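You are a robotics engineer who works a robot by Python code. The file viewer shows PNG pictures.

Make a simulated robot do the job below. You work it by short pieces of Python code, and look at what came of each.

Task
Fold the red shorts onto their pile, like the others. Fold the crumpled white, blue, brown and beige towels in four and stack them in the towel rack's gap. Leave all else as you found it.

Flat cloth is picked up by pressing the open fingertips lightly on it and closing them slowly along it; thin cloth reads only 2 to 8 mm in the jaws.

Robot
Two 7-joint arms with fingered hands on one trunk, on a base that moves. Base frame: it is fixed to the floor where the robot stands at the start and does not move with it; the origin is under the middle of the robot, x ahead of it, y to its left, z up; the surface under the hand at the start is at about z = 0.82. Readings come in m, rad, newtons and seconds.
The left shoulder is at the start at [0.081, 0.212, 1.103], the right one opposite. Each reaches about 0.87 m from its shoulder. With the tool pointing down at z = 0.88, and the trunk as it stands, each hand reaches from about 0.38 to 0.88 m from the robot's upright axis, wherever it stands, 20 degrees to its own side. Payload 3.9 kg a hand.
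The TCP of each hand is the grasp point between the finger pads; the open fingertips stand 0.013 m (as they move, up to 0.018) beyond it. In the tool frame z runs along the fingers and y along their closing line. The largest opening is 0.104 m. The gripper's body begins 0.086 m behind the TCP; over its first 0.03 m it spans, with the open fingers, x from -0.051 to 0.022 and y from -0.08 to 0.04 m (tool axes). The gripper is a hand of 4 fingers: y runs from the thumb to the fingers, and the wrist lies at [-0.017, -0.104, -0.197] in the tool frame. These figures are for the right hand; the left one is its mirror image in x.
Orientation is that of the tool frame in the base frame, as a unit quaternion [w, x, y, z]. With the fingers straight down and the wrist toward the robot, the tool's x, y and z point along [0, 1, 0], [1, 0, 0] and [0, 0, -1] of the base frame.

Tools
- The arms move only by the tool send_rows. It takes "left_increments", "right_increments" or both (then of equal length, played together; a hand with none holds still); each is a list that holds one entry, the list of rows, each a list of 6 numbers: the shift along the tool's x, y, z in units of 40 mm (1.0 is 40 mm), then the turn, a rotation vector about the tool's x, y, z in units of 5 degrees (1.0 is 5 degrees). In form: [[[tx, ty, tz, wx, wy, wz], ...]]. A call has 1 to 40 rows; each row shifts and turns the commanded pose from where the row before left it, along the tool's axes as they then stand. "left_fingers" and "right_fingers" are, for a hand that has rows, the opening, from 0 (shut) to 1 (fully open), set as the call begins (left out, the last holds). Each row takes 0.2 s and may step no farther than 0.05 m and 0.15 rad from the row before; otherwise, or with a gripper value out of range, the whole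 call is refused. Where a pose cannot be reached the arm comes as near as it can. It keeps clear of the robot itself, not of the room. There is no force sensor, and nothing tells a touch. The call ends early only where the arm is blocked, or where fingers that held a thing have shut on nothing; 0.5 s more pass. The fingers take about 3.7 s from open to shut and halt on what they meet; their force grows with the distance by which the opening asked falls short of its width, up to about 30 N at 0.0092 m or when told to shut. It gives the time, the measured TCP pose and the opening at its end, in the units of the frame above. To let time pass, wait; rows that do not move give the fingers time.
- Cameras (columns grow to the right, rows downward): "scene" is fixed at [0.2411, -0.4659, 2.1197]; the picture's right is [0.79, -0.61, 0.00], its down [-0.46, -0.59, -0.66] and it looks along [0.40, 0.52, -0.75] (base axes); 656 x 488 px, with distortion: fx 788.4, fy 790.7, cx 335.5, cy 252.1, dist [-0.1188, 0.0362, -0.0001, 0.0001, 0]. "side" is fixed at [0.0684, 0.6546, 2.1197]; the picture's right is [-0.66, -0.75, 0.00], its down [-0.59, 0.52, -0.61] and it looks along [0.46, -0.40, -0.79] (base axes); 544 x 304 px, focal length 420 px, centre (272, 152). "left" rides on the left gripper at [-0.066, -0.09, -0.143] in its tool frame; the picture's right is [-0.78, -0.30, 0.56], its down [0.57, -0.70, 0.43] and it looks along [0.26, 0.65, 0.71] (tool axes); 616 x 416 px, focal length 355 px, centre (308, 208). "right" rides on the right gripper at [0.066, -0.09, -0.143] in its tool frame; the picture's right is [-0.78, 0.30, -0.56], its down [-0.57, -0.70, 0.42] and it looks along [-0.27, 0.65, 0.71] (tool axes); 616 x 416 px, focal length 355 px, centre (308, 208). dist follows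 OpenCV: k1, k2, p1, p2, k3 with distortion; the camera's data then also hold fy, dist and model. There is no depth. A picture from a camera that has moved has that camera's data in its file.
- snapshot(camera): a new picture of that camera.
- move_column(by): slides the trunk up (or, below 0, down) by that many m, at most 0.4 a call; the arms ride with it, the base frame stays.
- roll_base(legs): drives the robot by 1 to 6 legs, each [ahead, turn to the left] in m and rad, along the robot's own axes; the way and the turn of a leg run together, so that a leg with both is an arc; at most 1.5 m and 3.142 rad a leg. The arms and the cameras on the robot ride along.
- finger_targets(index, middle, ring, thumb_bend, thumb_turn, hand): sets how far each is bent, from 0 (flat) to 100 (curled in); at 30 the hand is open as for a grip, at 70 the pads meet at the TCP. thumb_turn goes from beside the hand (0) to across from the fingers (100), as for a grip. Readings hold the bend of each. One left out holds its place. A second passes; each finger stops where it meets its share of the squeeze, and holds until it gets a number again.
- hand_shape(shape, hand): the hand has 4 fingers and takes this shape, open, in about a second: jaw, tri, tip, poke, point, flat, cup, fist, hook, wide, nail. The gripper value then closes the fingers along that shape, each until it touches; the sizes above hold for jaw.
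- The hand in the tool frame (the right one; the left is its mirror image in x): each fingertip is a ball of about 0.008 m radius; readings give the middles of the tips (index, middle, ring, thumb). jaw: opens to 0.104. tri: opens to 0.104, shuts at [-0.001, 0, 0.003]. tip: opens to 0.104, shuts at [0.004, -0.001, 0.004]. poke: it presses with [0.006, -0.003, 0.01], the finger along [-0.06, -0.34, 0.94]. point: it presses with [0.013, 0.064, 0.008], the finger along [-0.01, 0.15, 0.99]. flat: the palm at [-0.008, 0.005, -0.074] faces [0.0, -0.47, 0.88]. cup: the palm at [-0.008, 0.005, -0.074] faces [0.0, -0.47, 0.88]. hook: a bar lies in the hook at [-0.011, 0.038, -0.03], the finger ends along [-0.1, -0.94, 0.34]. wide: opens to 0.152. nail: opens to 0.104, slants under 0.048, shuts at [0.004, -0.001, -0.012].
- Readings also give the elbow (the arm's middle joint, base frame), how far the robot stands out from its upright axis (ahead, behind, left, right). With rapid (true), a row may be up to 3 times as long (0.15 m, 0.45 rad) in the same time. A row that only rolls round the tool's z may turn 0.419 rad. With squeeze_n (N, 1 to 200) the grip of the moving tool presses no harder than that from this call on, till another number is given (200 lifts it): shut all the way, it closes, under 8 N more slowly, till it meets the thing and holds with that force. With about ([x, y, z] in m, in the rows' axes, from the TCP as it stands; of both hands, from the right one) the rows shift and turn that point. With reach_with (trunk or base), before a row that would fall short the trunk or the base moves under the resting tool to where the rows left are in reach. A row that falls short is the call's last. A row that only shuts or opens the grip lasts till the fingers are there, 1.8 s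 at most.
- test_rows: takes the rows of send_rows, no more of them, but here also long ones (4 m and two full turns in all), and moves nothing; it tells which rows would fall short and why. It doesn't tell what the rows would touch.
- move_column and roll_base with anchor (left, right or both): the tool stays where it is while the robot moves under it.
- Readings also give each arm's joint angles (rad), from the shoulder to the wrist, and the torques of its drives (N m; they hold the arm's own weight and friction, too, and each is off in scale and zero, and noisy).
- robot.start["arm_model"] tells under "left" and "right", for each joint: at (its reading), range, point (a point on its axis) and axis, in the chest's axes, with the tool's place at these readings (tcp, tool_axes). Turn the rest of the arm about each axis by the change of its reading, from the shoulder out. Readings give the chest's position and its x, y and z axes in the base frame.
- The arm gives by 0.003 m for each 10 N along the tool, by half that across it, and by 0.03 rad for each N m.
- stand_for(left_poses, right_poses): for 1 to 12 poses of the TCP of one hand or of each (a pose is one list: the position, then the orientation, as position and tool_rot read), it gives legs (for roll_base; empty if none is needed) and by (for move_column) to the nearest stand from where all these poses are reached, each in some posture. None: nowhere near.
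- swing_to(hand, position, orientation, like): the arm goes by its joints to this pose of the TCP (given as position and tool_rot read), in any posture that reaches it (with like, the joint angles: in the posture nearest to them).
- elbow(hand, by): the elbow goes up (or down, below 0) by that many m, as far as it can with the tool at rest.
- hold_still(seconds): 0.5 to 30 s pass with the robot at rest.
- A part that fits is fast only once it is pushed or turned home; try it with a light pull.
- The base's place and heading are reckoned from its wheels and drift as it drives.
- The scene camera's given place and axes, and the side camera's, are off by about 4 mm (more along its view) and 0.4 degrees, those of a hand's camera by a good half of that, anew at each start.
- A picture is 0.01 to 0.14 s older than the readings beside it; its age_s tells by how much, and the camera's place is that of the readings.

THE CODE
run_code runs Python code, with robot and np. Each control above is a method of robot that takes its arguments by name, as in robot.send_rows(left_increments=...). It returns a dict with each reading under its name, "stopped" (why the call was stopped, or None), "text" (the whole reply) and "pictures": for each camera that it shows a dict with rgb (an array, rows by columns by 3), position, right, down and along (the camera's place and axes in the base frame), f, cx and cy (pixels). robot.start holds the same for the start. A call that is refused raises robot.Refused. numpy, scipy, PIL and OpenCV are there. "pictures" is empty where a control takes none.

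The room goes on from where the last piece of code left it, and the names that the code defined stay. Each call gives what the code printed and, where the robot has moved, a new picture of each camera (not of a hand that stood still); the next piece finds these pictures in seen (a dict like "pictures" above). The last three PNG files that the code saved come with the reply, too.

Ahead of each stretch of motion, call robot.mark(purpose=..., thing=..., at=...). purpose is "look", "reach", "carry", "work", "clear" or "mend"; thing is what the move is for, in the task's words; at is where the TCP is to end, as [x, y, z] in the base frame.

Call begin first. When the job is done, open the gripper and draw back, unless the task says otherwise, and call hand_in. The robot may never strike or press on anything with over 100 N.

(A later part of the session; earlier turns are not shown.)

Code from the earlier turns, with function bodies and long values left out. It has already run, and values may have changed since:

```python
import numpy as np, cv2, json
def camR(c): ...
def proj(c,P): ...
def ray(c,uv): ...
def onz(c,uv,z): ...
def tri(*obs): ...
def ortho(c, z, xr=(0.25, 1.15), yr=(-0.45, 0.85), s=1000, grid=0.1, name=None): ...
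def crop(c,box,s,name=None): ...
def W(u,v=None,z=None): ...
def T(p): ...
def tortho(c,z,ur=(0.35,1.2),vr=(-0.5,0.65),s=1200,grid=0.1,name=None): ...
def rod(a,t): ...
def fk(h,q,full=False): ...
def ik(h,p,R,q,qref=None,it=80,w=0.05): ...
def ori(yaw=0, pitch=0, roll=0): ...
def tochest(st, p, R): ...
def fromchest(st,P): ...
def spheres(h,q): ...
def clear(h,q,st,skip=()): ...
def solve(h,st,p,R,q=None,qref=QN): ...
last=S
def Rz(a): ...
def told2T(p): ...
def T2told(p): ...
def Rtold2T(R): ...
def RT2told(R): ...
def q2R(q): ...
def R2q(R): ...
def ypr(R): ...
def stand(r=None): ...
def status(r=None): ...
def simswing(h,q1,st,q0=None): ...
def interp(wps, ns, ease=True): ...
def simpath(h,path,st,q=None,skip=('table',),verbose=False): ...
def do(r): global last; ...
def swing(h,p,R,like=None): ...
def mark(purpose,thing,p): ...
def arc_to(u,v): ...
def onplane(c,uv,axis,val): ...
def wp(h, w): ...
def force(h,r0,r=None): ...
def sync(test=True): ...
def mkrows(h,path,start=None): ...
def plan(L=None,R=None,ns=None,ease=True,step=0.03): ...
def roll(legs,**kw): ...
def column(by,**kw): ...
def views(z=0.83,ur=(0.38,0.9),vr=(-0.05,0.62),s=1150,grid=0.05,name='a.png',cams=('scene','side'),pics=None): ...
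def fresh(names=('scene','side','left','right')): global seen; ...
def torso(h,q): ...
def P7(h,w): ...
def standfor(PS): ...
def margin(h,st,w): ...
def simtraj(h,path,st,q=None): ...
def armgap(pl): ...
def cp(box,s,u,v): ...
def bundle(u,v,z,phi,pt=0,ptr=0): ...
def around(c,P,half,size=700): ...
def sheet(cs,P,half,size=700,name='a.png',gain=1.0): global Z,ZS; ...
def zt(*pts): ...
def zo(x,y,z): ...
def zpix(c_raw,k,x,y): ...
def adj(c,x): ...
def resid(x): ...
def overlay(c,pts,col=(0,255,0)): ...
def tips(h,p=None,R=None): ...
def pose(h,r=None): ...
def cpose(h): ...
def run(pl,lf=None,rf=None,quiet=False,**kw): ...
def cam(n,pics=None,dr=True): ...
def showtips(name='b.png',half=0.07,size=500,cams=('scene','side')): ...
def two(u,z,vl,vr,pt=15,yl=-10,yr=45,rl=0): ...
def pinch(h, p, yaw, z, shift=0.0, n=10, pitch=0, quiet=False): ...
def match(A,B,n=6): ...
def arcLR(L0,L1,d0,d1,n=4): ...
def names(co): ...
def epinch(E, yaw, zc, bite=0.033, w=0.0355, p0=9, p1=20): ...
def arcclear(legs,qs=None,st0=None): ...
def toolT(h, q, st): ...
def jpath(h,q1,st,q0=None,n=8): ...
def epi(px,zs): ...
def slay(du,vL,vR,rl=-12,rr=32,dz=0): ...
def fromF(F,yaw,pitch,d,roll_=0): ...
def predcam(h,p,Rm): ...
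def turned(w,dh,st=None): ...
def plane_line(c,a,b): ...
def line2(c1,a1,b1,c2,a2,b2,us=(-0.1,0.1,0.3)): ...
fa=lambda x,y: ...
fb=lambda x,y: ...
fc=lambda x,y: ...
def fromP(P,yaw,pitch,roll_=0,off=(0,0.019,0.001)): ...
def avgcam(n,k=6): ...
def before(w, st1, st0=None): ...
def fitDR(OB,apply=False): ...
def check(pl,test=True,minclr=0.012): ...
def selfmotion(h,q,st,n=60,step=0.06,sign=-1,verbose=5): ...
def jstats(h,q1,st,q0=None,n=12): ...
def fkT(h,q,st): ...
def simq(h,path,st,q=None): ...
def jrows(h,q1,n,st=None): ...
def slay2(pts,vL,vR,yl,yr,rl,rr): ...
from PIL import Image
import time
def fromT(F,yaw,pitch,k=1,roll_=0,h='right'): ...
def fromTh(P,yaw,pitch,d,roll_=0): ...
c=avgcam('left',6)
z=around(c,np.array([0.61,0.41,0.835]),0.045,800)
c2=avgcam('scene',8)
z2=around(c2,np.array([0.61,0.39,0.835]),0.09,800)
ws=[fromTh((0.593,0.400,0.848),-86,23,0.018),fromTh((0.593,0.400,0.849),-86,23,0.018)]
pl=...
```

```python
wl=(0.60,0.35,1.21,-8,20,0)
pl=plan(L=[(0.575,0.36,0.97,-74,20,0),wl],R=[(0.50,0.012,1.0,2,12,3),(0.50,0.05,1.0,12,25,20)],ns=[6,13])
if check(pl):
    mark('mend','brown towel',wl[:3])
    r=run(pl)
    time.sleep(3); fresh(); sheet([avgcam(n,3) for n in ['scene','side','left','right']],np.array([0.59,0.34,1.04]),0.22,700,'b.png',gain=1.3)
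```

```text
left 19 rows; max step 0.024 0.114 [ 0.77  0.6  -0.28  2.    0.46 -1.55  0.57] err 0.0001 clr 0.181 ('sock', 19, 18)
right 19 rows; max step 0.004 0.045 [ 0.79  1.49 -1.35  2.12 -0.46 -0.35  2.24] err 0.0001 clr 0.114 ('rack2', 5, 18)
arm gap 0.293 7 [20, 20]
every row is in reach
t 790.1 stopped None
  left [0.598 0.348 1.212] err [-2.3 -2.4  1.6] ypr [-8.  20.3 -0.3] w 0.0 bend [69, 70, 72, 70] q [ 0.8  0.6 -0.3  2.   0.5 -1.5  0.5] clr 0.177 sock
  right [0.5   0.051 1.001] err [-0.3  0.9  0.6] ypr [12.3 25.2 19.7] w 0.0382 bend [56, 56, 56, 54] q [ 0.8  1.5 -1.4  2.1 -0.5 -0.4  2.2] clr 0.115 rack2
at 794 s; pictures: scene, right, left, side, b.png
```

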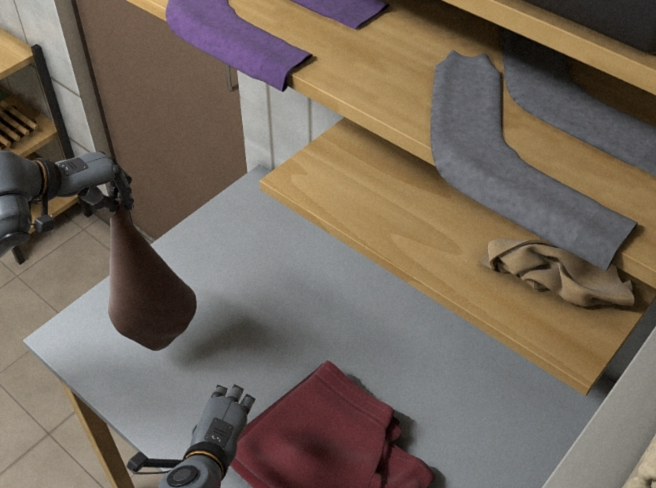

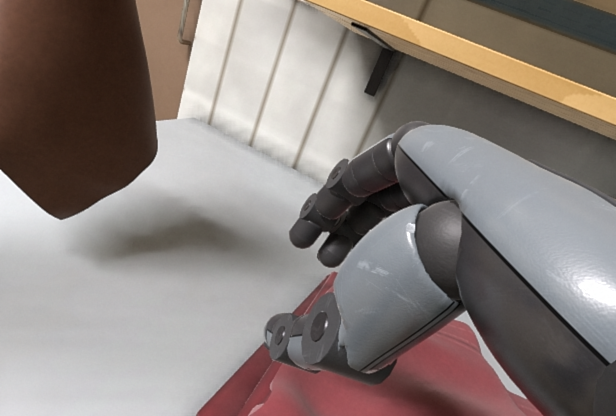

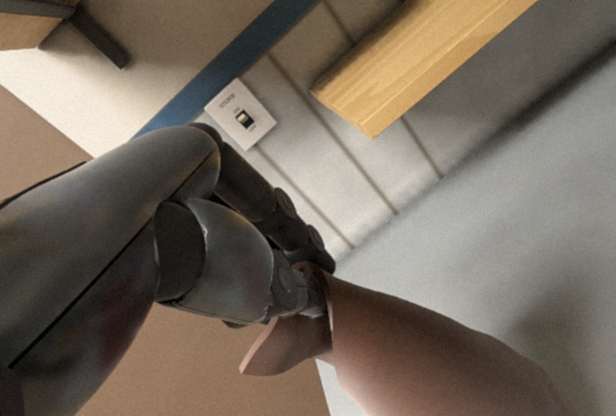

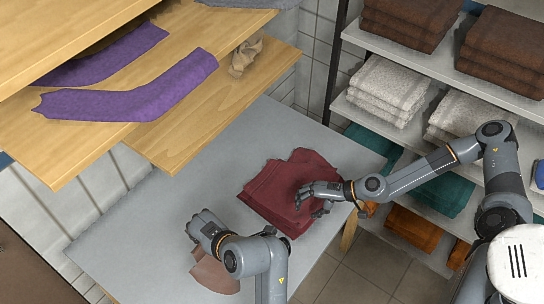

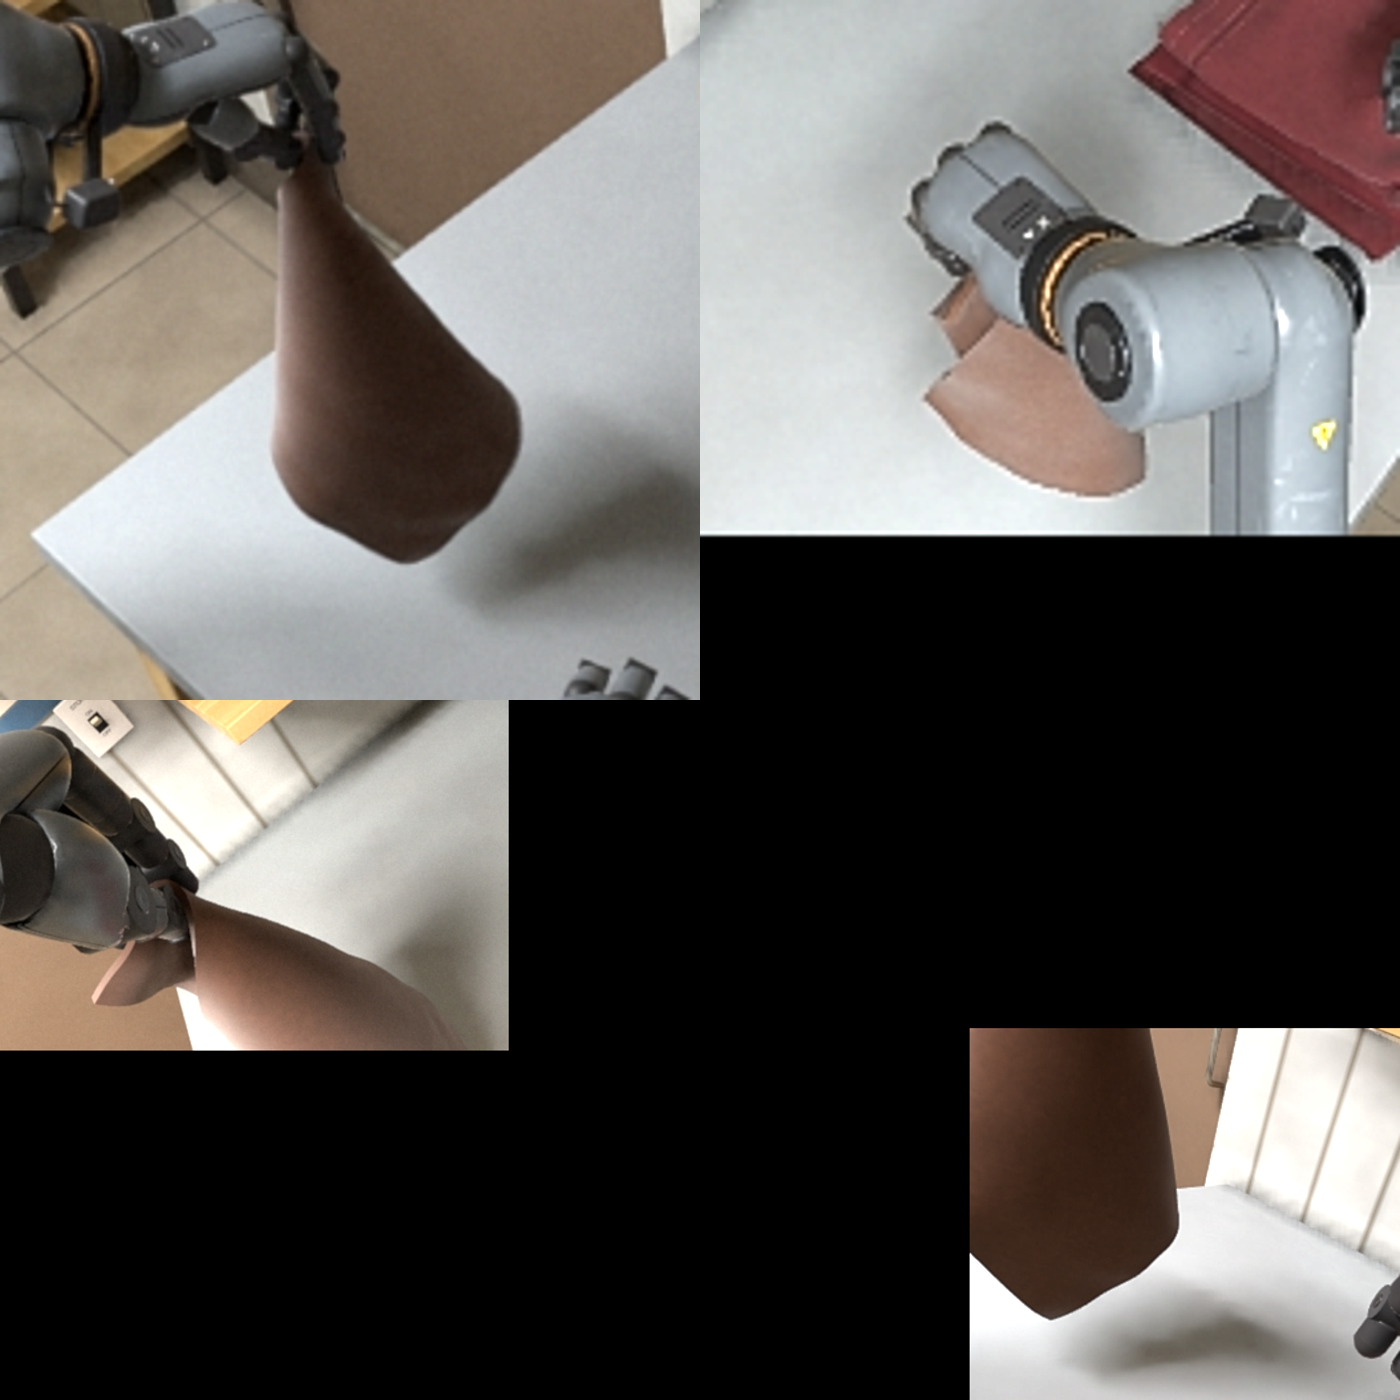

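```python
P=pose('left')[0]
for zz in (0.94,0.96,0.98,1.0):
    D=zo(924,398,zz); print(zz,D,np.linalg.norm(D-P).round(3),'edge',zo(965,440,zz-0.03),zo(1010,472,zz-0.04))
print('C',zt((407,562),(1051,1318)),'A',zt((932,313),(95,1000)))
for wl in [(0.52,0.24,1.19,-135,15,0),(0.50,0.26,1.19,-135,0,0),(0.50,0.26,1.19,-135,10,20),(0.50,0.26,1.19,-135,10,-20),(0.58,0.40,1.19,50,15,0),(0.58,0.42,1.19,80,5,0),(0.58,0.40,1.2,20,30,35),(0.58,0.42,1.2,50,25,30),(0.58,0.42,1.2,60,30,-20)]:
    pl=plan(L=[wl],ns=[20]); q,e,w=simpath('left',pl['left'],stand()); print(wl,q.round(2),e,w)
print(ori(0,0,35)[:,2])
```

```text
0.94 [0.677 0.388 0.94 ] 0.286 edge [0.646 0.387 0.91 ] [0.61  0.384 0.9  ]
0.96 [0.669 0.392 0.96 ] 0.265 edge [0.639 0.391 0.93 ] [0.603 0.388 0.92 ]
0.98 [0.661 0.396 0.98 ] 0.245 edge [0.631 0.395 0.95 ] [0.597 0.392 0.94 ]
1.0 [0.653 0.4   1.   ] 0.225 edge [0.624 0.399 0.97 ] [0.59  0.396 0.96 ]
C (array([0.568, 0.299, 0.87 ]), array([0.005, 0.005])) A (array([0.597, 0.406, 1.199]), array([0.006, 0.006]))
(0.52, 0.24, 1.19, -135, 15, 0) [ 1.44  0.58 -0.69  0.98  2.2  -1.98 -1.33] 0.0022 (np.float64(0.084), 'sock', 13, 19)
(0.5, 0.26, 1.19, -135, 0, 0) [ 1.34  0.67 -0.62  1.35  2.03 -1.98 -1.19] 0.0002 (np.float64(0.099), 'sock', 15, 18)
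(0.5, 0.26, 1.19, -135, 10, 20) [ 1.01  0.51 -0.13  1.56  1.82 -1.97 -1.25] 0.0001 (np.float64(0.136), 'sock', 15, 19)
(0.5, 0.26, 1.19, -135, 10, -20) [ 1.83  0.48 -1.56  0.62  2.76 -1.98 -1.48] 0.0539 (np.float64(0.063), 'sock', 13, 19)
(0.58, 0.4, 1.19, 50, 15, 0) [ 0.89  0.03 -0.15  1.61 -0.67 -1.98  0.81] 0.0246 (np.float64(0.182), 'sock', 19, 0)
(0.58, 0.42, 1.19, 80, 5, 0) [ 1.2  -0.27  0.44  1.21 -1.23 -1.98  1.02] 0.0518 (np.float64(0.136), 'sock', 21, 19)
(0.58, 0.4, 1.2, 20, 30, 35) [ 0.91  0.47 -0.68  1.72 -0.42 -1.98  0.67] 0.0058 (np.float64(0.181), 'sock', 19, 0)
(0.58, 0.42, 1.2, 50, 25, 30) [ 1.01 -0.03 -0.14  1.2  -1.08 -1.98  0.61] 0.0202 (np.float64(0.182), 'sock', 19, 0)
(0.58, 0.42, 1.2, 60, 30, -20) [ 0.74  0.48 -0.5   1.91 -0.41 -1.91  1.37] 0.0002 (np.float64(0.182), 'sock', 19, 0)
[ 0.     0.574 -0.819]
at 794 s; pictures: none, as the robot has not moved
```

```python
def oriAY(a,y):
    # tool z along a, tool y along y (made square); returns yaw,pitch,roll
    a=np.array(a,float); a/=np.linalg.norm(a); y=np.array(y,float); y=y-a*(y@a); y/=np.linalg.norm(y)
    return tuple(float(x) for x in ypr(np.column_stack([np.cross(y,a),y,a])))
def hv(az,el=0): return np.array([np.cos(np.radians(az))*np.cos(np.radians(el)),np.sin(np.radians(az))*np.cos(np.radians(el)),np.sin(np.radians(el))])
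o=oriAY(hv(62,-20),hv(-28)); print(o)
wl=(0.53,0.31,1.185,-122,12,0); wr=(0.50,0.115,1.0)+o
pl=plan(L=[(0.56,0.33,1.20,-65,16,0),wl],R=[(0.50,0.08,1.0,-5,12,45),wr],ns=[10,10])
if check(pl):
    r=run(pl,rf=0.33)
    time.sleep(3); fresh(); sheet([avgcam(n,3) for n in ['scene','side','left','right']],np.array([0.54,0.26,1.0]),0.17,700,'b.png',gain=1.3)
```

```text
(-28.000000000000007, -0.0, 70.00000000000003)
left 20 rows; max step 0.005 0.123 [ 1.23  0.69 -0.44  1.19  2.02 -1.98 -1.16] err 0.0005 clr 0.095 ('sock', 14, 19)
right 20 rows; max step 0.004 0.073 [ 0.25  1.03 -0.91  2.06 -0.61 -0.54  2.91] err 0.0002 clr 0.115 ('rack2', 5, 0)
arm gap 0.267 19 [20, 21]
every row is in reach
t 798.3 stopped None
  left [0.527 0.308 1.187] err [-2.6 -1.7  1.9] ypr [-121.7   12.     0.3] w 0.0 bend [69, 69, 72, 70] q [ 1.3  0.7 -0.5  1.1  2.1 -2.  -1.2] clr 0.09 sock
  right [0.5   0.115 1.001] err [0.4 0.3 0.7] ypr [-28.   0.  70.] w 0.0359 bend [57, 57, 57, 56] q [ 0.1  0.8 -0.7  2.1 -0.5 -0.5  2.5] clr 0.23 stackW
at 801 s; pictures: scene, right, left, side, b.png
```

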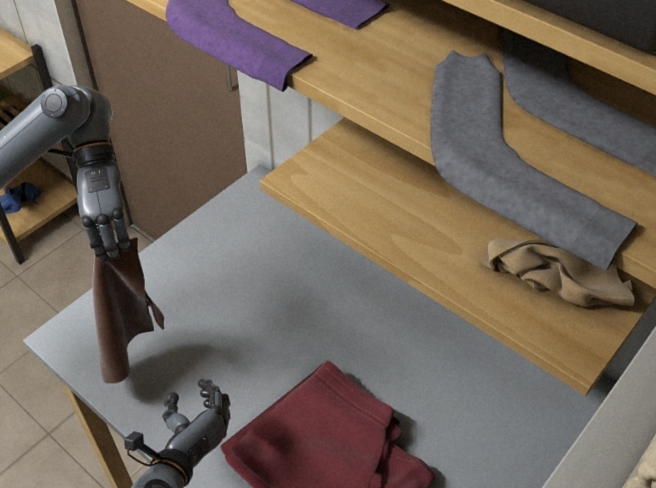

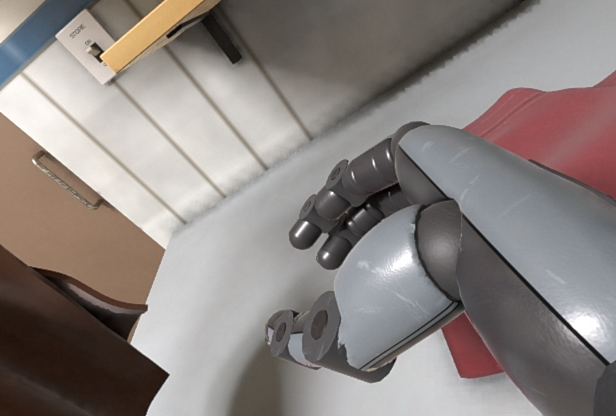

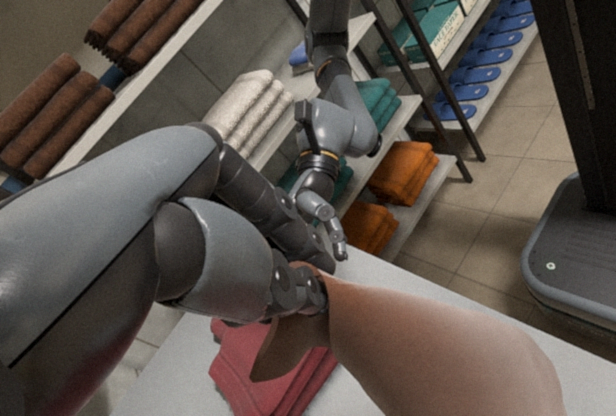

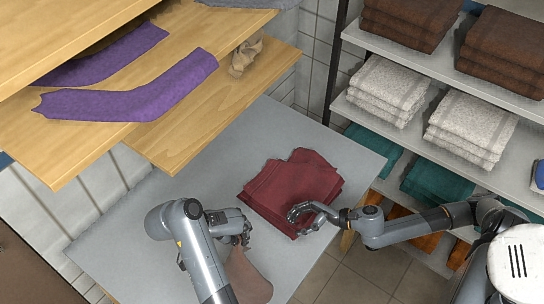

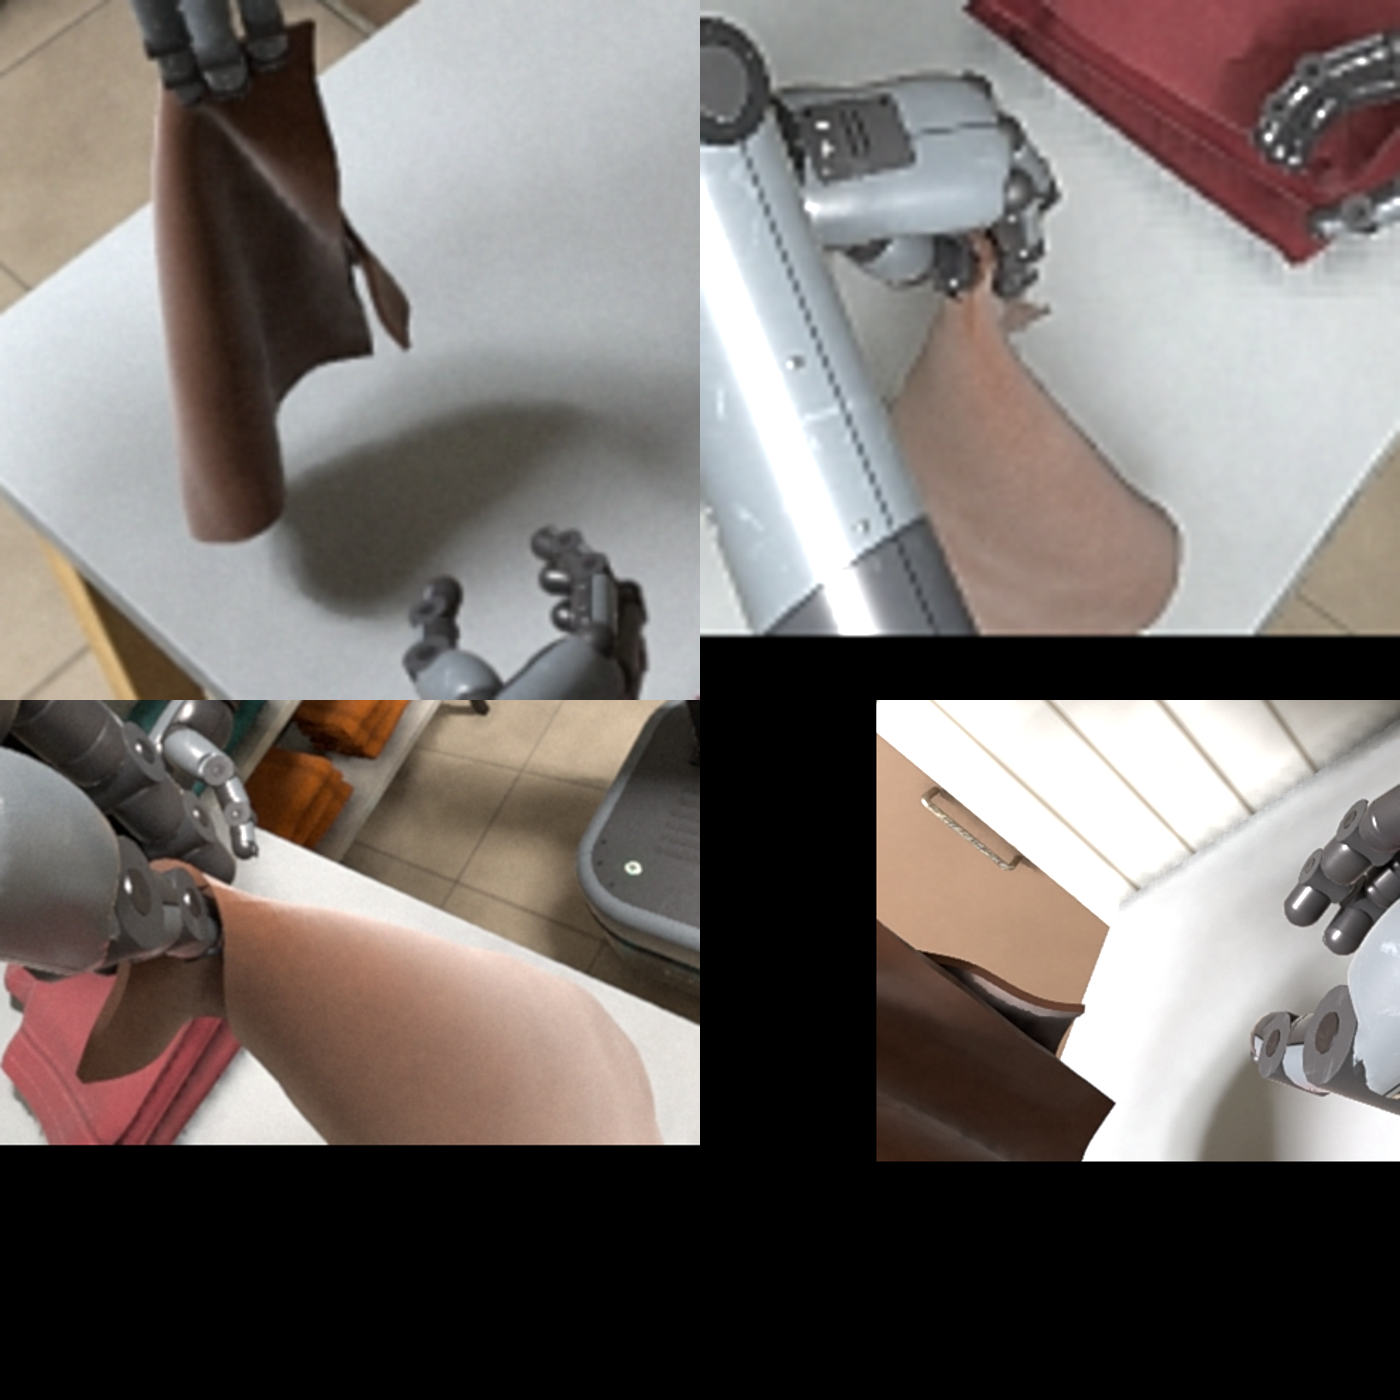

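```python
print('A',zt((314,22),(82,1080)))
print('B',zt((372,353),(1115,1103)))
print('D',zt((408,348),(1084,1008)),zt((408,348),(1084,1008),(1049,313)))
P=pose('left')[0]
c0=avgcam('scene',8); c3=avgcam('right',4); c1=avgcam('side',8)
sheet([c0,c3,c1],np.array([0.56,0.27,0.99]),0.08,700,'a.png',gain=1.6)
```

```text
A (array([0.587, 0.298, 1.173]), array([0.001, 0.001]))
B (array([0.578, 0.312, 0.915]), array([0.001, 0.001]))
D (array([0.56 , 0.244, 0.999]), array([0.001, 0.001])) (array([0.559, 0.244, 1.   ]), array([0.001, 0.001, 0.001]))
at 801 s; pictures: a.png
```

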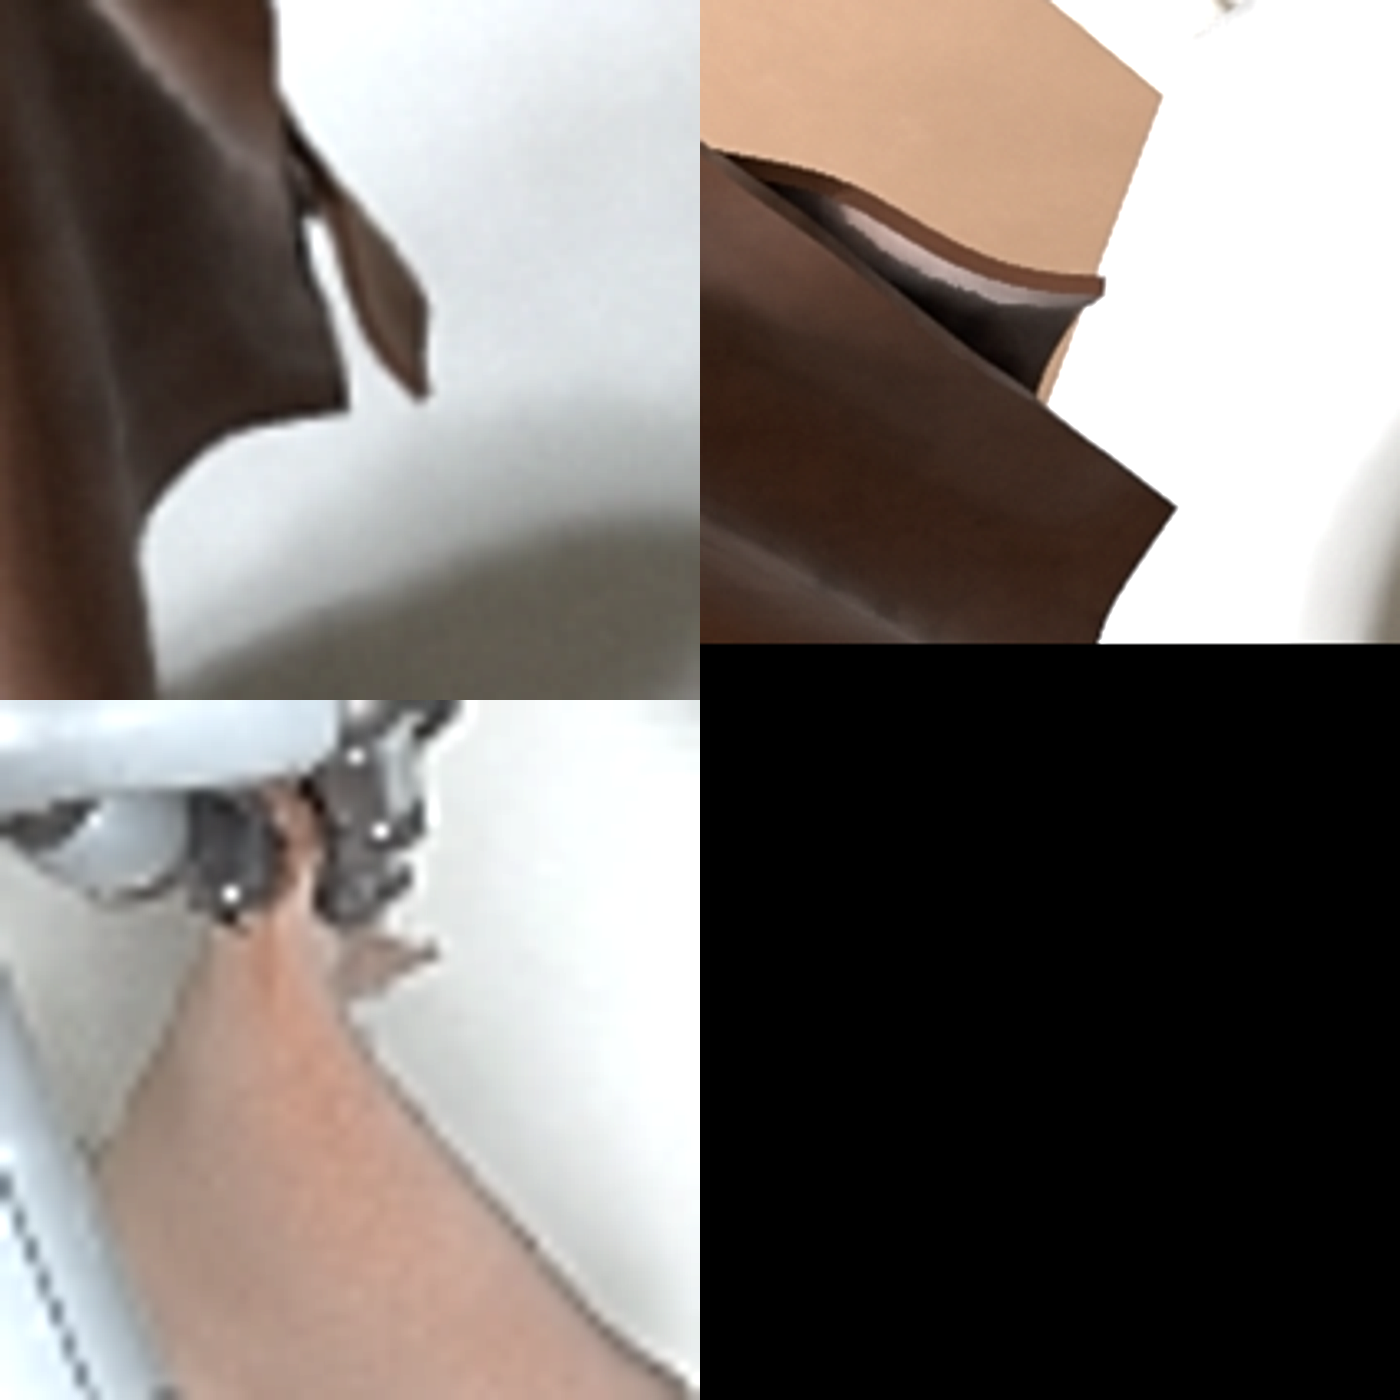

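```python
print('D',zt((427,400),(1104,287),(436,950)))
print('edge up'); match([(427,398),(428,350),(428,300),(380,230),(330,170),(285,110)],[(1104,285),(1050,280),(1000,268),(900,215),(820,178),(730,155),(700,150)],2)
print('edge low'); match([(420,403),(370,345),(345,280),(320,215)],[(1100,297),(1075,318),(1055,350),(1035,395),(1020,440)],2)
```

```text
D (array([0.559, 0.243, 1.   ]), array([0.001, 0.001, 0.001]))
edge up
[427. 398.] [1104.  285.] (array([0.56 , 0.244, 1.   ]), array([0.001, 0.001]))
[428. 350.] [1100.  285.] (array([0.572, 0.258, 0.993]), array([0., 0.]))
[428. 350.] [1100.  285.] (array([0.572, 0.258, 0.993]), array([0., 0.]))
[428. 300.] [1084.  283.] (array([0.583, 0.271, 0.99 ]), array([0., 0.]))
[428. 300.] [1084.  283.] (array([0.583, 0.271, 0.99 ]), array([0., 0.]))
[380. 230.] [988. 261.] (array([0.581, 0.281, 1.009]), array([0., 0.]))
[380. 230.] [988. 261.] (array([0.581, 0.281, 1.009]), array([0., 0.]))
[330. 170.] [837. 186.] (array([0.569, 0.274, 1.049]), array([0., 0.]))
[330. 170.] [837. 186.] (array([0.569, 0.274, 1.049]), array([0., 0.]))
[285. 110.] [722. 154.] (array([0.566, 0.28 , 1.068]), array([0., 0.]))
edge low
[420. 403.] [1100.  297.] (array([0.558, 0.245, 0.999]), array([0.001, 0.001]))
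[370. 345.] [1061.  341.] (array([0.565, 0.271, 0.99 ]), array([0., 0.]))
[370. 345.] [1061.  341.] (array([0.565, 0.271, 0.99 ]), array([0., 0.]))
[345. 280.] [1042.  380.] (array([0.58 , 0.301, 0.973]), array([0., 0.]))
[345. 280.] [1042.  380.] (array([0.58 , 0.301, 0.973]), array([0., 0.]))
[320. 215.] [1028.  416.] (array([0.596, 0.334, 0.954]), array([0., 0.]))
at 801 s; pictures: none, as the robot has not moved
```

```python
print('edge up'); match([(420,403),(370,345),(345,280),(325,210),(290,140)],[(1104,285),(1050,280),(1000,268),(900,215),(820,178),(730,155),(700,150)],2)
print('edge low'); match([(428,398),(428,350),(428,300),(400,255)],[(1100,297),(1075,318),(1055,350),(1035,395),(1020,440)],2)
print('side', [zt((436,950),(1104,287)), ], 'side low edge'); match([(436,955),(390,980),(345,1002)],[(1100,297),(1075,318),(1055,350),(1035,395),(1020,440)],2)
print('side up edge'); match([(430,945),(385,935),(350,935)],[(1104,285),(1050,280),(1000,268),(900,215),(820,178)],2)
```

```text
edge up
[420. 403.] [1104.  285.] (array([0.557, 0.243, 1.001]), array([0., 0.]))
[370. 345.] [1006.  270.] (array([0.554, 0.252, 1.018]), array([0., 0.]))
[370. 345.] [1006.  270.] (array([0.554, 0.252, 1.018]), array([0., 0.]))
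[345. 280.] [917. 224.] (array([0.555, 0.256, 1.037]), array([0., 0.]))
[345. 280.] [917. 224.] (array([0.555, 0.256, 1.037]), array([0., 0.]))
[325. 210.] [837. 186.] (array([0.56 , 0.264, 1.052]), array([0., 0.]))
[325. 210.] [837. 186.] (array([0.56 , 0.264, 1.052]), array([0., 0.]))
[290. 140.] [738. 157.] (array([0.561, 0.274, 1.067]), array([0., 0.]))
edge low
[428. 398.] [1100.  297.] (array([0.56 , 0.246, 0.997]), array([0.002, 0.002]))
[428. 350.] [1100.  297.] (array([0.573, 0.261, 0.99 ]), array([0.001, 0.001]))
[428. 350.] [1100.  297.] (array([0.573, 0.261, 0.99 ]), array([0.001, 0.001]))
[428. 300.] [1096.  300.] (array([0.586, 0.276, 0.982]), array([0., 0.]))
[428. 300.] [1096.  300.] (array([0.586, 0.276, 0.982]), array([0., 0.]))
[400. 255.] [1068.  329.] (array([0.593, 0.296, 0.974]), array([0., 0.]))
side [(array([0.558, 0.243, 1.001]), array([0.001, 0.001]))] side low edge
[436. 955.] [1100.  297.] (array([0.557, 0.244, 1.   ]), array([0.002, 0.002]))
[390. 980.] [1100.  297.] (array([0.565, 0.253, 0.995]), array([0.001, 0.001]))
[390. 980.] [1100.  297.] (array([0.565, 0.253, 0.995]), array([0.001, 0.001]))
[ 345. 1002.] [1097.  300.] (array([0.571, 0.261, 0.99 ]), array([0., 0.]))
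side up edge
[430. 945.] [967. 250.] (array([0.552, 0.252, 1.028]), array([0., 0.]))
[385. 935.] [900. 215.] (array([0.558, 0.26 , 1.04 ]), array([0., 0.]))
[385. 935.] [900. 215.] (array([0.558, 0.26 , 1.04 ]), array([0., 0.]))
[350. 935.] [867. 200.] (array([0.563, 0.266, 1.045]), array([0., 0.]))
at 801 s; pictures: none, as the robot has not moved
```

```python
a=np.array([0.59,0.76,-0.24]); a/=np.linalg.norm(a); n=np.array([0.79,-0.52,0.26])
o=oriAY(a,n); G=np.array([0.571,0.269,1.014])-0.003*a; print(o)
pl=plan(R=[tuple(G-0.06*a)+o,tuple(G)+o],ns=[6,6])
if check(pl):
    mark('reach','brown towel',G)
    r=run(pl); print(tips('right').round(3))
    time.sleep(2); fresh(); sheet([avgcam(n,3) for n in ['scene','right','side']],G,0.07,650,'b.png',gain=1.5)
```

```text
(-33.856674657504115, 15.497536510923725, 75.4537640874486)
right 12 rows; max step 0.023 0.069 [ 0.29  0.23 -0.78  1.55 -1.11 -0.54  2.69] err 0.0001 clr 0.237 ('rack1', 5, 0)
arm gap 0.172 11 [20, 21]
every row is in reach
t 804.3 stopped None
  right [0.568 0.268 1.016] err [-0.8  0.9  1. ] ypr [-33.9  15.6  75.4] w 0.0359 bend [57, 57, 57, 56] q [ 0.3  0.2 -0.8  1.6 -1.1 -0.5  2.7] clr 0.26 low
[[0.59  0.26  1.03 ]
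 [0.591 0.253 1.011]
 [0.591 0.243 0.992]
 [0.549 0.284 1.008]]
at 804 s; pictures: scene, right, side, b.png
```

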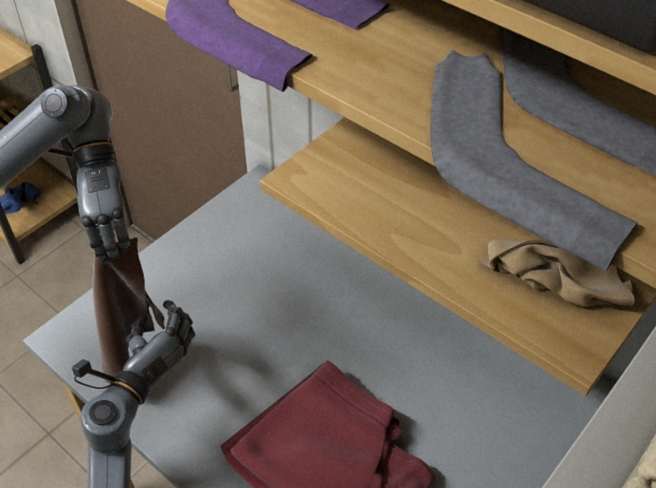

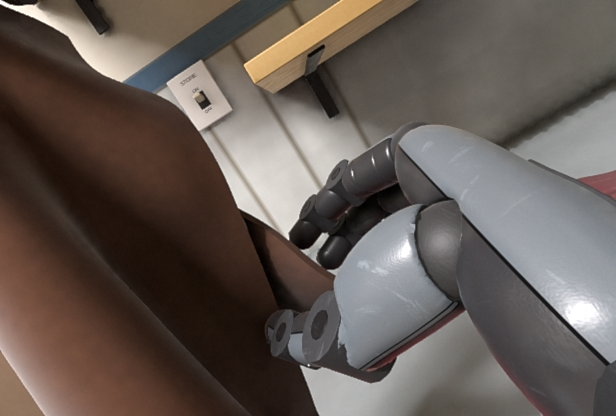

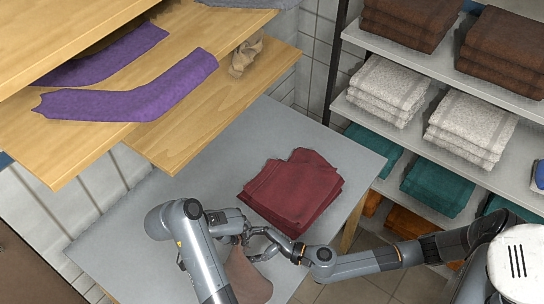

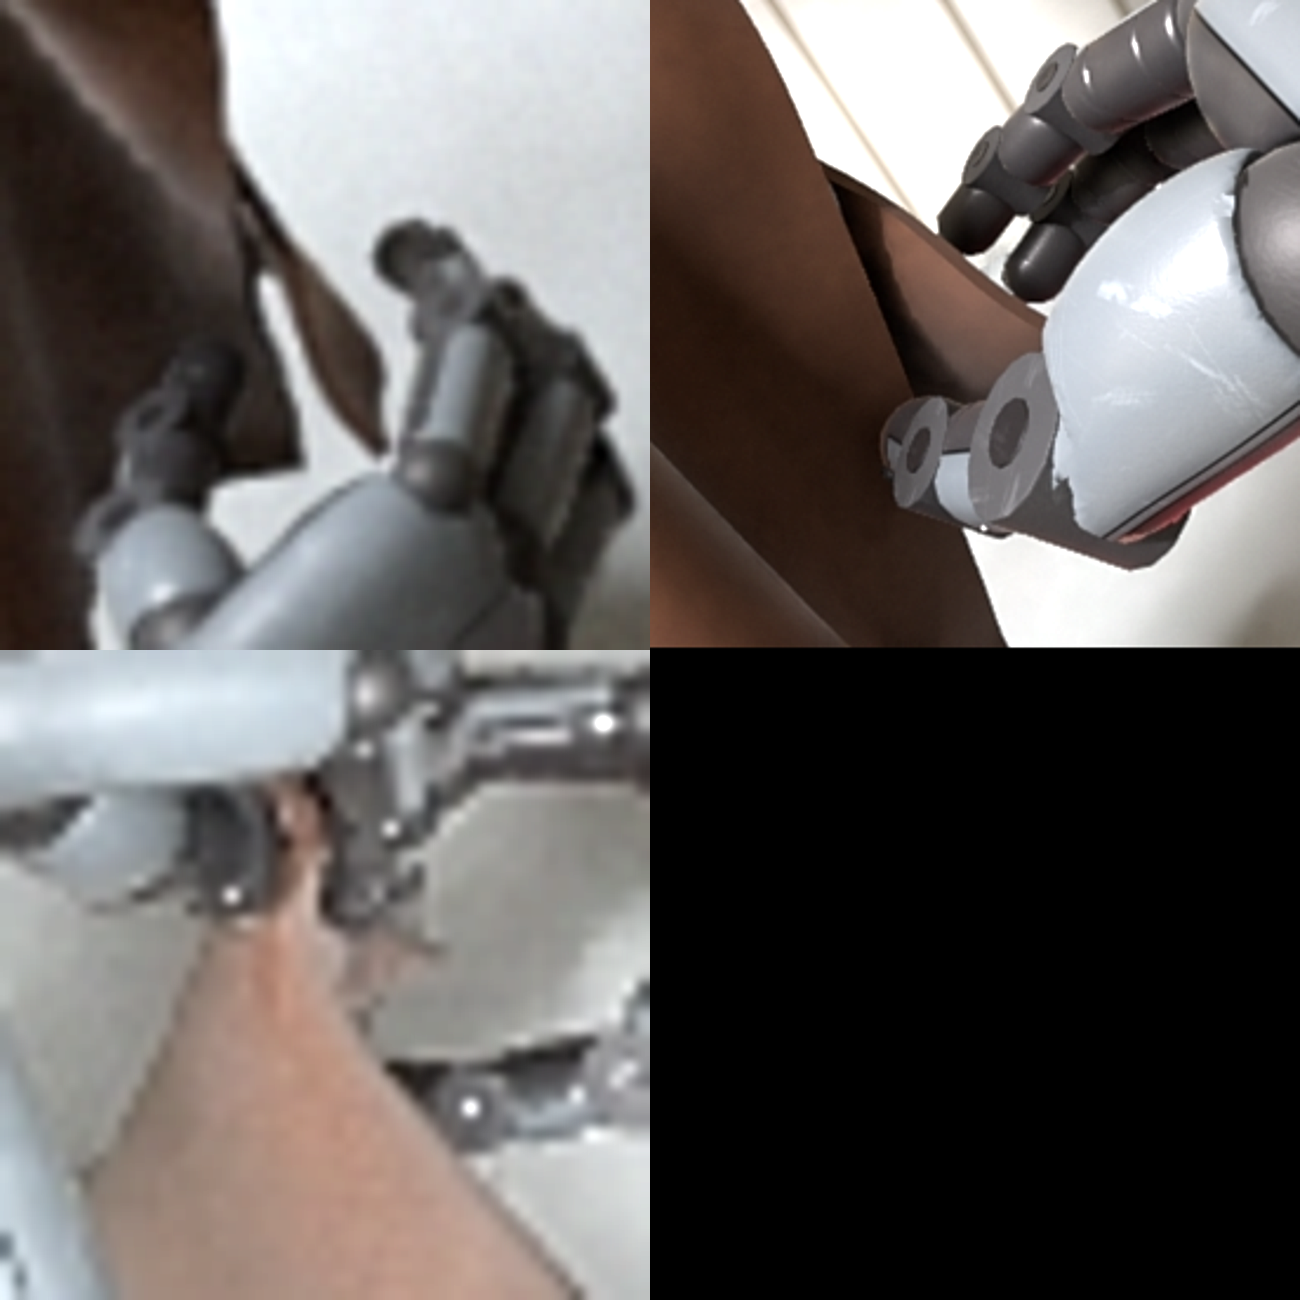

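```python
st=stand()
qL=np.array(last['left_joint angles']); qR=np.array(last['right_joint angles'])
for dz in (0,0.08,0.16):
    s1=(st[0],st[1],st[2],st[3]+dz)
    for wl in [(0.60,0.28,1.17,75,0,0),(0.62,0.28,1.17,85,0,-20),(0.60,0.30,1.17,60,10,15),(0.62,0.25,1.17,90,0,-35),(0.58,0.34,1.17,35,20,35)]:
        path=interp([fkT('left',qL,s1),wp('left',(0.57,0.32,1.19,-20,12,0)),wp('left',wl)],[14,14],False)
        q,e,w=simpath('left',path,s1,qL); print(dz,wl,q.round(2),e,w[:2])
    for G,az in [((0.56,0.31,0.98),0),((0.56,0.28,0.98),10)]:
        path=interp([fkT('right',qR,s1),wp('right',(0.47,0.2,1.0)+oriAY(hv(30,-15),hv(-60))),wp('right',G+oriAY(hv(az,-15),hv(az-90)))],[8,8],False)
        q,e,w=simpath('right',path,s1,qR); print('    R',G,az,q.round(2),e,w[:2])
```

```text
0 (0.6, 0.28, 1.17, 75, 0, 0) [ 1.77  0.61 -1.46  1.34  1.4  -1.98  2.29] 0.0015 (np.float64(0.098), 'sock')
0 (0.62, 0.28, 1.17, 85, 0, -20) [ 1.63  0.65 -1.33  1.5   1.12 -1.98  2.65] 0.0026 (np.float64(0.098), 'sock')
0 (0.6, 0.3, 1.17, 60, 10, 15) [ 1.86  0.54 -1.66  1.28  1.37 -1.98  1.93] 0.0029 (np.float64(0.098), 'sock')
0 (0.62, 0.25, 1.17, 90, 0, -35) [ 1.62  0.6  -1.38  1.58  0.98 -1.98  2.94] 0.0053 (np.float64(0.098), 'sock')
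0 (0.58, 0.34, 1.17, 35, 20, 35) [ 1.89  0.66 -1.81  1.59  1.15 -1.98  1.65] 0.0056 (np.float64(0.099), 'sock')
    R (0.56, 0.31, 0.98) 0 [ 0.68 -0.37 -0.8   0.65 -1.1  -1.65  2.97] 0.1023 (np.float64(0.276), 'low')
    R (0.56, 0.28, 0.98) 10 [ 0.34 -0.37 -0.69  1.03 -1.42 -1.35  2.97] 0.0091 (np.float64(0.276), 'low')
0.08 (0.6, 0.28, 1.17, 75, 0, 0) [ 1.55  0.57 -1.36  1.38  1.19 -1.98  2.34] 0.0076 (np.float64(0.057), 'sock')
0.08 (0.62, 0.28, 1.17, 85, 0, -20) [ 1.39  0.58 -1.24  1.5   0.89 -1.98  2.66] 0.012 (np.float64(0.057), 'sock')
0.08 (0.6, 0.3, 1.17, 60, 10, 15) [ 1.65  0.51 -1.57  1.3   1.2  -1.98  2.  ] 0.0084 (np.float64(0.057), 'sock')
0.08 (0.62, 0.25, 1.17, 90, 0, -35) [ 1.17  0.38 -1.04  1.48  0.38 -1.98  2.72] 0.0405 (np.float64(0.057), 'sock')
0.08 (0.58, 0.34, 1.17, 35, 20, 35) [ 1.7   0.61 -1.78  1.57  1.01 -1.98  1.73] 0.0166 (np.float64(0.057), 'sock')
    R (0.56, 0.31, 0.98) 0 [ 0.74 -0.37 -0.78  0.32 -1.06 -1.56  2.97] 0.2027 (np.float64(0.264), 'low')
    R (0.56, 0.28, 0.98) 10 [ 0.37 -0.37 -0.65  0.76 -1.5  -1.3   2.97] 0.0888 (np.float64(0.264), 'low')
0.16 (0.6, 0.28, 1.17, 75, 0, 0) [ 1.26  0.44 -1.16  1.31  0.83 -1.98  2.27] 0.0304 (np.float64(0.05), 'sock')
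0.16 (0.62, 0.28, 1.17, 85, 0, -20) [ 0.91  0.16 -0.7   1.28 -0.01 -1.98  2.24] 0.0121 (np.float64(0.05), 'sock')
0.16 (0.6, 0.3, 1.17, 60, 10, 15) [ 1.2   0.31 -1.11  1.15  0.5  -1.98  1.8 ] 0.0461 (np.float64(0.05), 'sock')
0.16 (0.62, 0.25, 1.17, 90, 0, -35) [ 0.85  0.11 -0.78  1.3  -0.18 -1.95  2.49] 0.0001 (np.float64(0.05), 'sock')
0.16 (0.58, 0.34, 1.17, 35, 20, 35) [ 0.88  0.21 -0.87  1.23 -0.33 -1.98  1.1 ] 0.0285 (np.float64(0.05), 'sock')
    R (0.56, 0.31, 0.98) 0 [ 0.8  -0.37 -1.4   0.06 -0.42 -1.43  2.97] 0.2549 (np.float64(0.262), 'low')
    R (0.56, 0.28, 0.98) 10 [ 0.55 -0.37 -0.64  0.31 -1.45 -1.29  2.97] 0.2008 (np.float64(0.262), 'low')
at 804 s; pictures: none, as the robot has not moved
```

```python
o_r=oriAY(hv(50,-8),hv(-40))
for wl in [(0.58,0.30,1.20,-45,5,70),(0.60,0.30,1.21,-40,15,68),(0.60,0.30,1.21,-55,10,80),(0.60,0.32,1.21,-20,15,60)]:
    pl=plan(L=[(0.56,0.31,1.195,-85,12,30),wl],R=[(0.52,0.19,1.02)+oriAY(a,n),(0.48,0.11,1.0)+o_r],ns=[8,10]); print(wl); check(pl)
    G=np.array([wl[0]-0.01,wl[1]-0.02,wl[2]-0.215])
    pl2={'left':[pl['left'][-1]]*8,'right':interp([pl['right'][-1],wp('right',tuple(G)+o_r)],[8],False)}
    ql=simpath('left',pl['left'],st)[0]; qr=simpath('right',pl['right']+pl2['right'],st)[0]
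    A_=spheres('left',ql); B_=spheres('right',qr); dd=np.linalg.norm(A_[:,None,:3]-B_[None,:,:3],axis=2)-A_[:,None,3]-B_[None,:,3]; print('   gap at grip',dd.min().round(3),qr.round(2))
```

```text
(0.58, 0.3, 1.2, -45, 5, 70)
left 18 rows; max step 0.005 0.133 [ 0.98  0.82 -0.98  2.1  -0.03 -1.5   0.1 ] err 0.0001 clr 0.101 ('sock', 14, 0)
right 18 rows; max step 0.013 0.044 [-0.19  0.51 -0.59  2.   -1.05 -0.43  2.87] err 0.0002 clr 0.262 ('low', 20, 0)
arm gap 0.143 17 [13, 21]
every row is in reach
   gap at grip 0.054 [ 0.24  0.08 -0.75  1.45 -1.17 -0.58  2.92]
(0.6, 0.3, 1.21, -40, 15, 68)
left 18 rows; max step 0.005 0.140 [ 0.97  0.75 -0.95  2.   -0.17 -1.48  0.23] err 0.0001 clr 0.101 ('sock', 14, 0)
right 18 rows; max step 0.013 0.044 [-0.19  0.51 -0.59  2.   -1.05 -0.43  2.87] err 0.0002 clr 0.262 ('low', 20, 0)
arm gap 0.139 17 [13, 21]
every row is in reach
   gap at grip 0.043 [ 0.3   0.08 -0.74  1.41 -1.12 -0.58  2.9 ]
(0.6, 0.3, 1.21, -55, 10, 80)
left 18 rows; max step 0.005 0.136 [ 0.79  0.8  -0.87  2.07 -0.3  -1.19  0.01] err 0.0001 clr 0.101 ('sock', 14, 0)
right 18 rows; max step 0.013 0.044 [-0.19  0.51 -0.59  2.   -1.05 -0.43  2.87] err 0.0002 clr 0.262 ('low', 20, 0)
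arm gap 0.153 17 [13, 21]
every row is in reach
   gap at grip 0.03 [ 0.3   0.08 -0.74  1.41 -1.12 -0.58  2.9 ]
(0.6, 0.32, 1.21, -20, 15, 60)
left 18 rows; max step 0.005 0.167 [ 1.14  0.69 -1.03  1.85 -0.02 -1.78  0.42] err 0.0001 clr 0.101 ('sock', 14, 0)
right 18 rows; max step 0.013 0.044 [-0.19  0.51 -0.59  2.   -1.05 -0.43  2.87] err 0.0002 clr 0.262 ('low', 20, 0)
arm gap 0.141 17 [13, 21]
every row is in reach
   gap at grip 0.075 [ 0.33  0.04 -0.75  1.36 -1.15 -0.6   2.92]
at 804 s; pictures: scene, side
```

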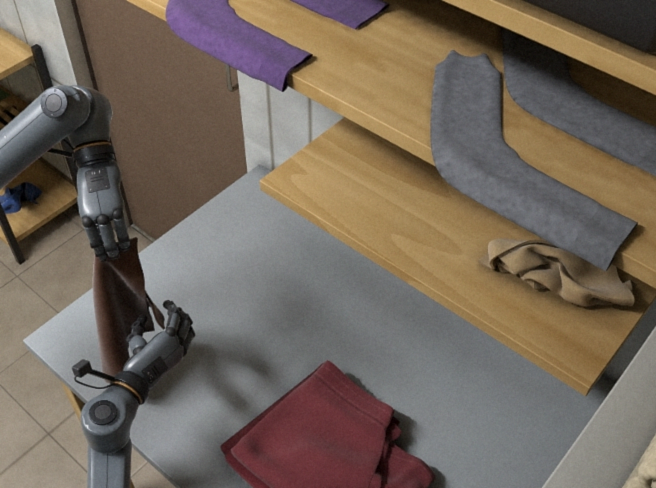

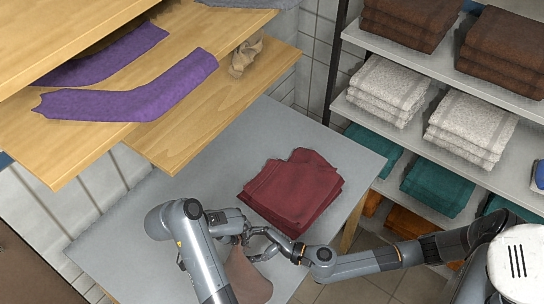

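```python
wl=(0.58,0.31,1.205,-36,5,74)
pl=plan(L=[(0.53,0.31,1.19,-120,12,2),(0.56,0.31,1.20,-82,10,36),wl],R=[tuple(G*0+np.array([0.568,0.268,1.016])-0.07*a)+oriAY(a,n),(0.49,0.14,1.005)+oriAY(hv(52,-12),hv(-38)),(0.485,0.12,1.0)+o_r],ns=[4,9,10])
if check(pl):
    mark('mend','brown towel',wl[:3])
    r=run(pl)
    time.sleep(3); fresh(); sheet([avgcam(n_,3) for n_ in ['scene','side','left','right']],np.array([0.57,0.30,1.03]),0.19,700,'b.png',gain=1.4)
```

```text
left 23 rows; max step 0.005 0.137 [ 1.05  0.76 -1.05  2.01 -0.11 -1.66  0.13] err 0.0001 clr 0.095 ('sock', 14, 0)
right 23 rows; max step 0.021 0.046 [-0.18  0.45 -0.59  1.98 -1.03 -0.42  2.8 ] err 0.0002 clr 0.266 ('low', 20, 0)
arm gap 0.114 22 [13, 21]
every row is in reach
t 809.5 stopped None
  left [0.577 0.307 1.207] err [-3.5 -2.5  1.9] ypr [-36.    5.2  74. ] w 0.0 bend [70, 69, 72, 70] q [ 1.1  0.8 -1.   2.  -0.1 -1.6  0.1] clr 0.226 sock
  right [0.485 0.121 1.001] err [-0.4  0.6  0.7] ypr [-40.   -0.   82.2] w 0.0359 bend [57, 57, 57, 56] q [-0.3  0.3 -0.5  2.  -0.9 -0.3  2.6] clr 0.333 rack1
at 812 s; pictures: scene, right, left, side, b.png
```

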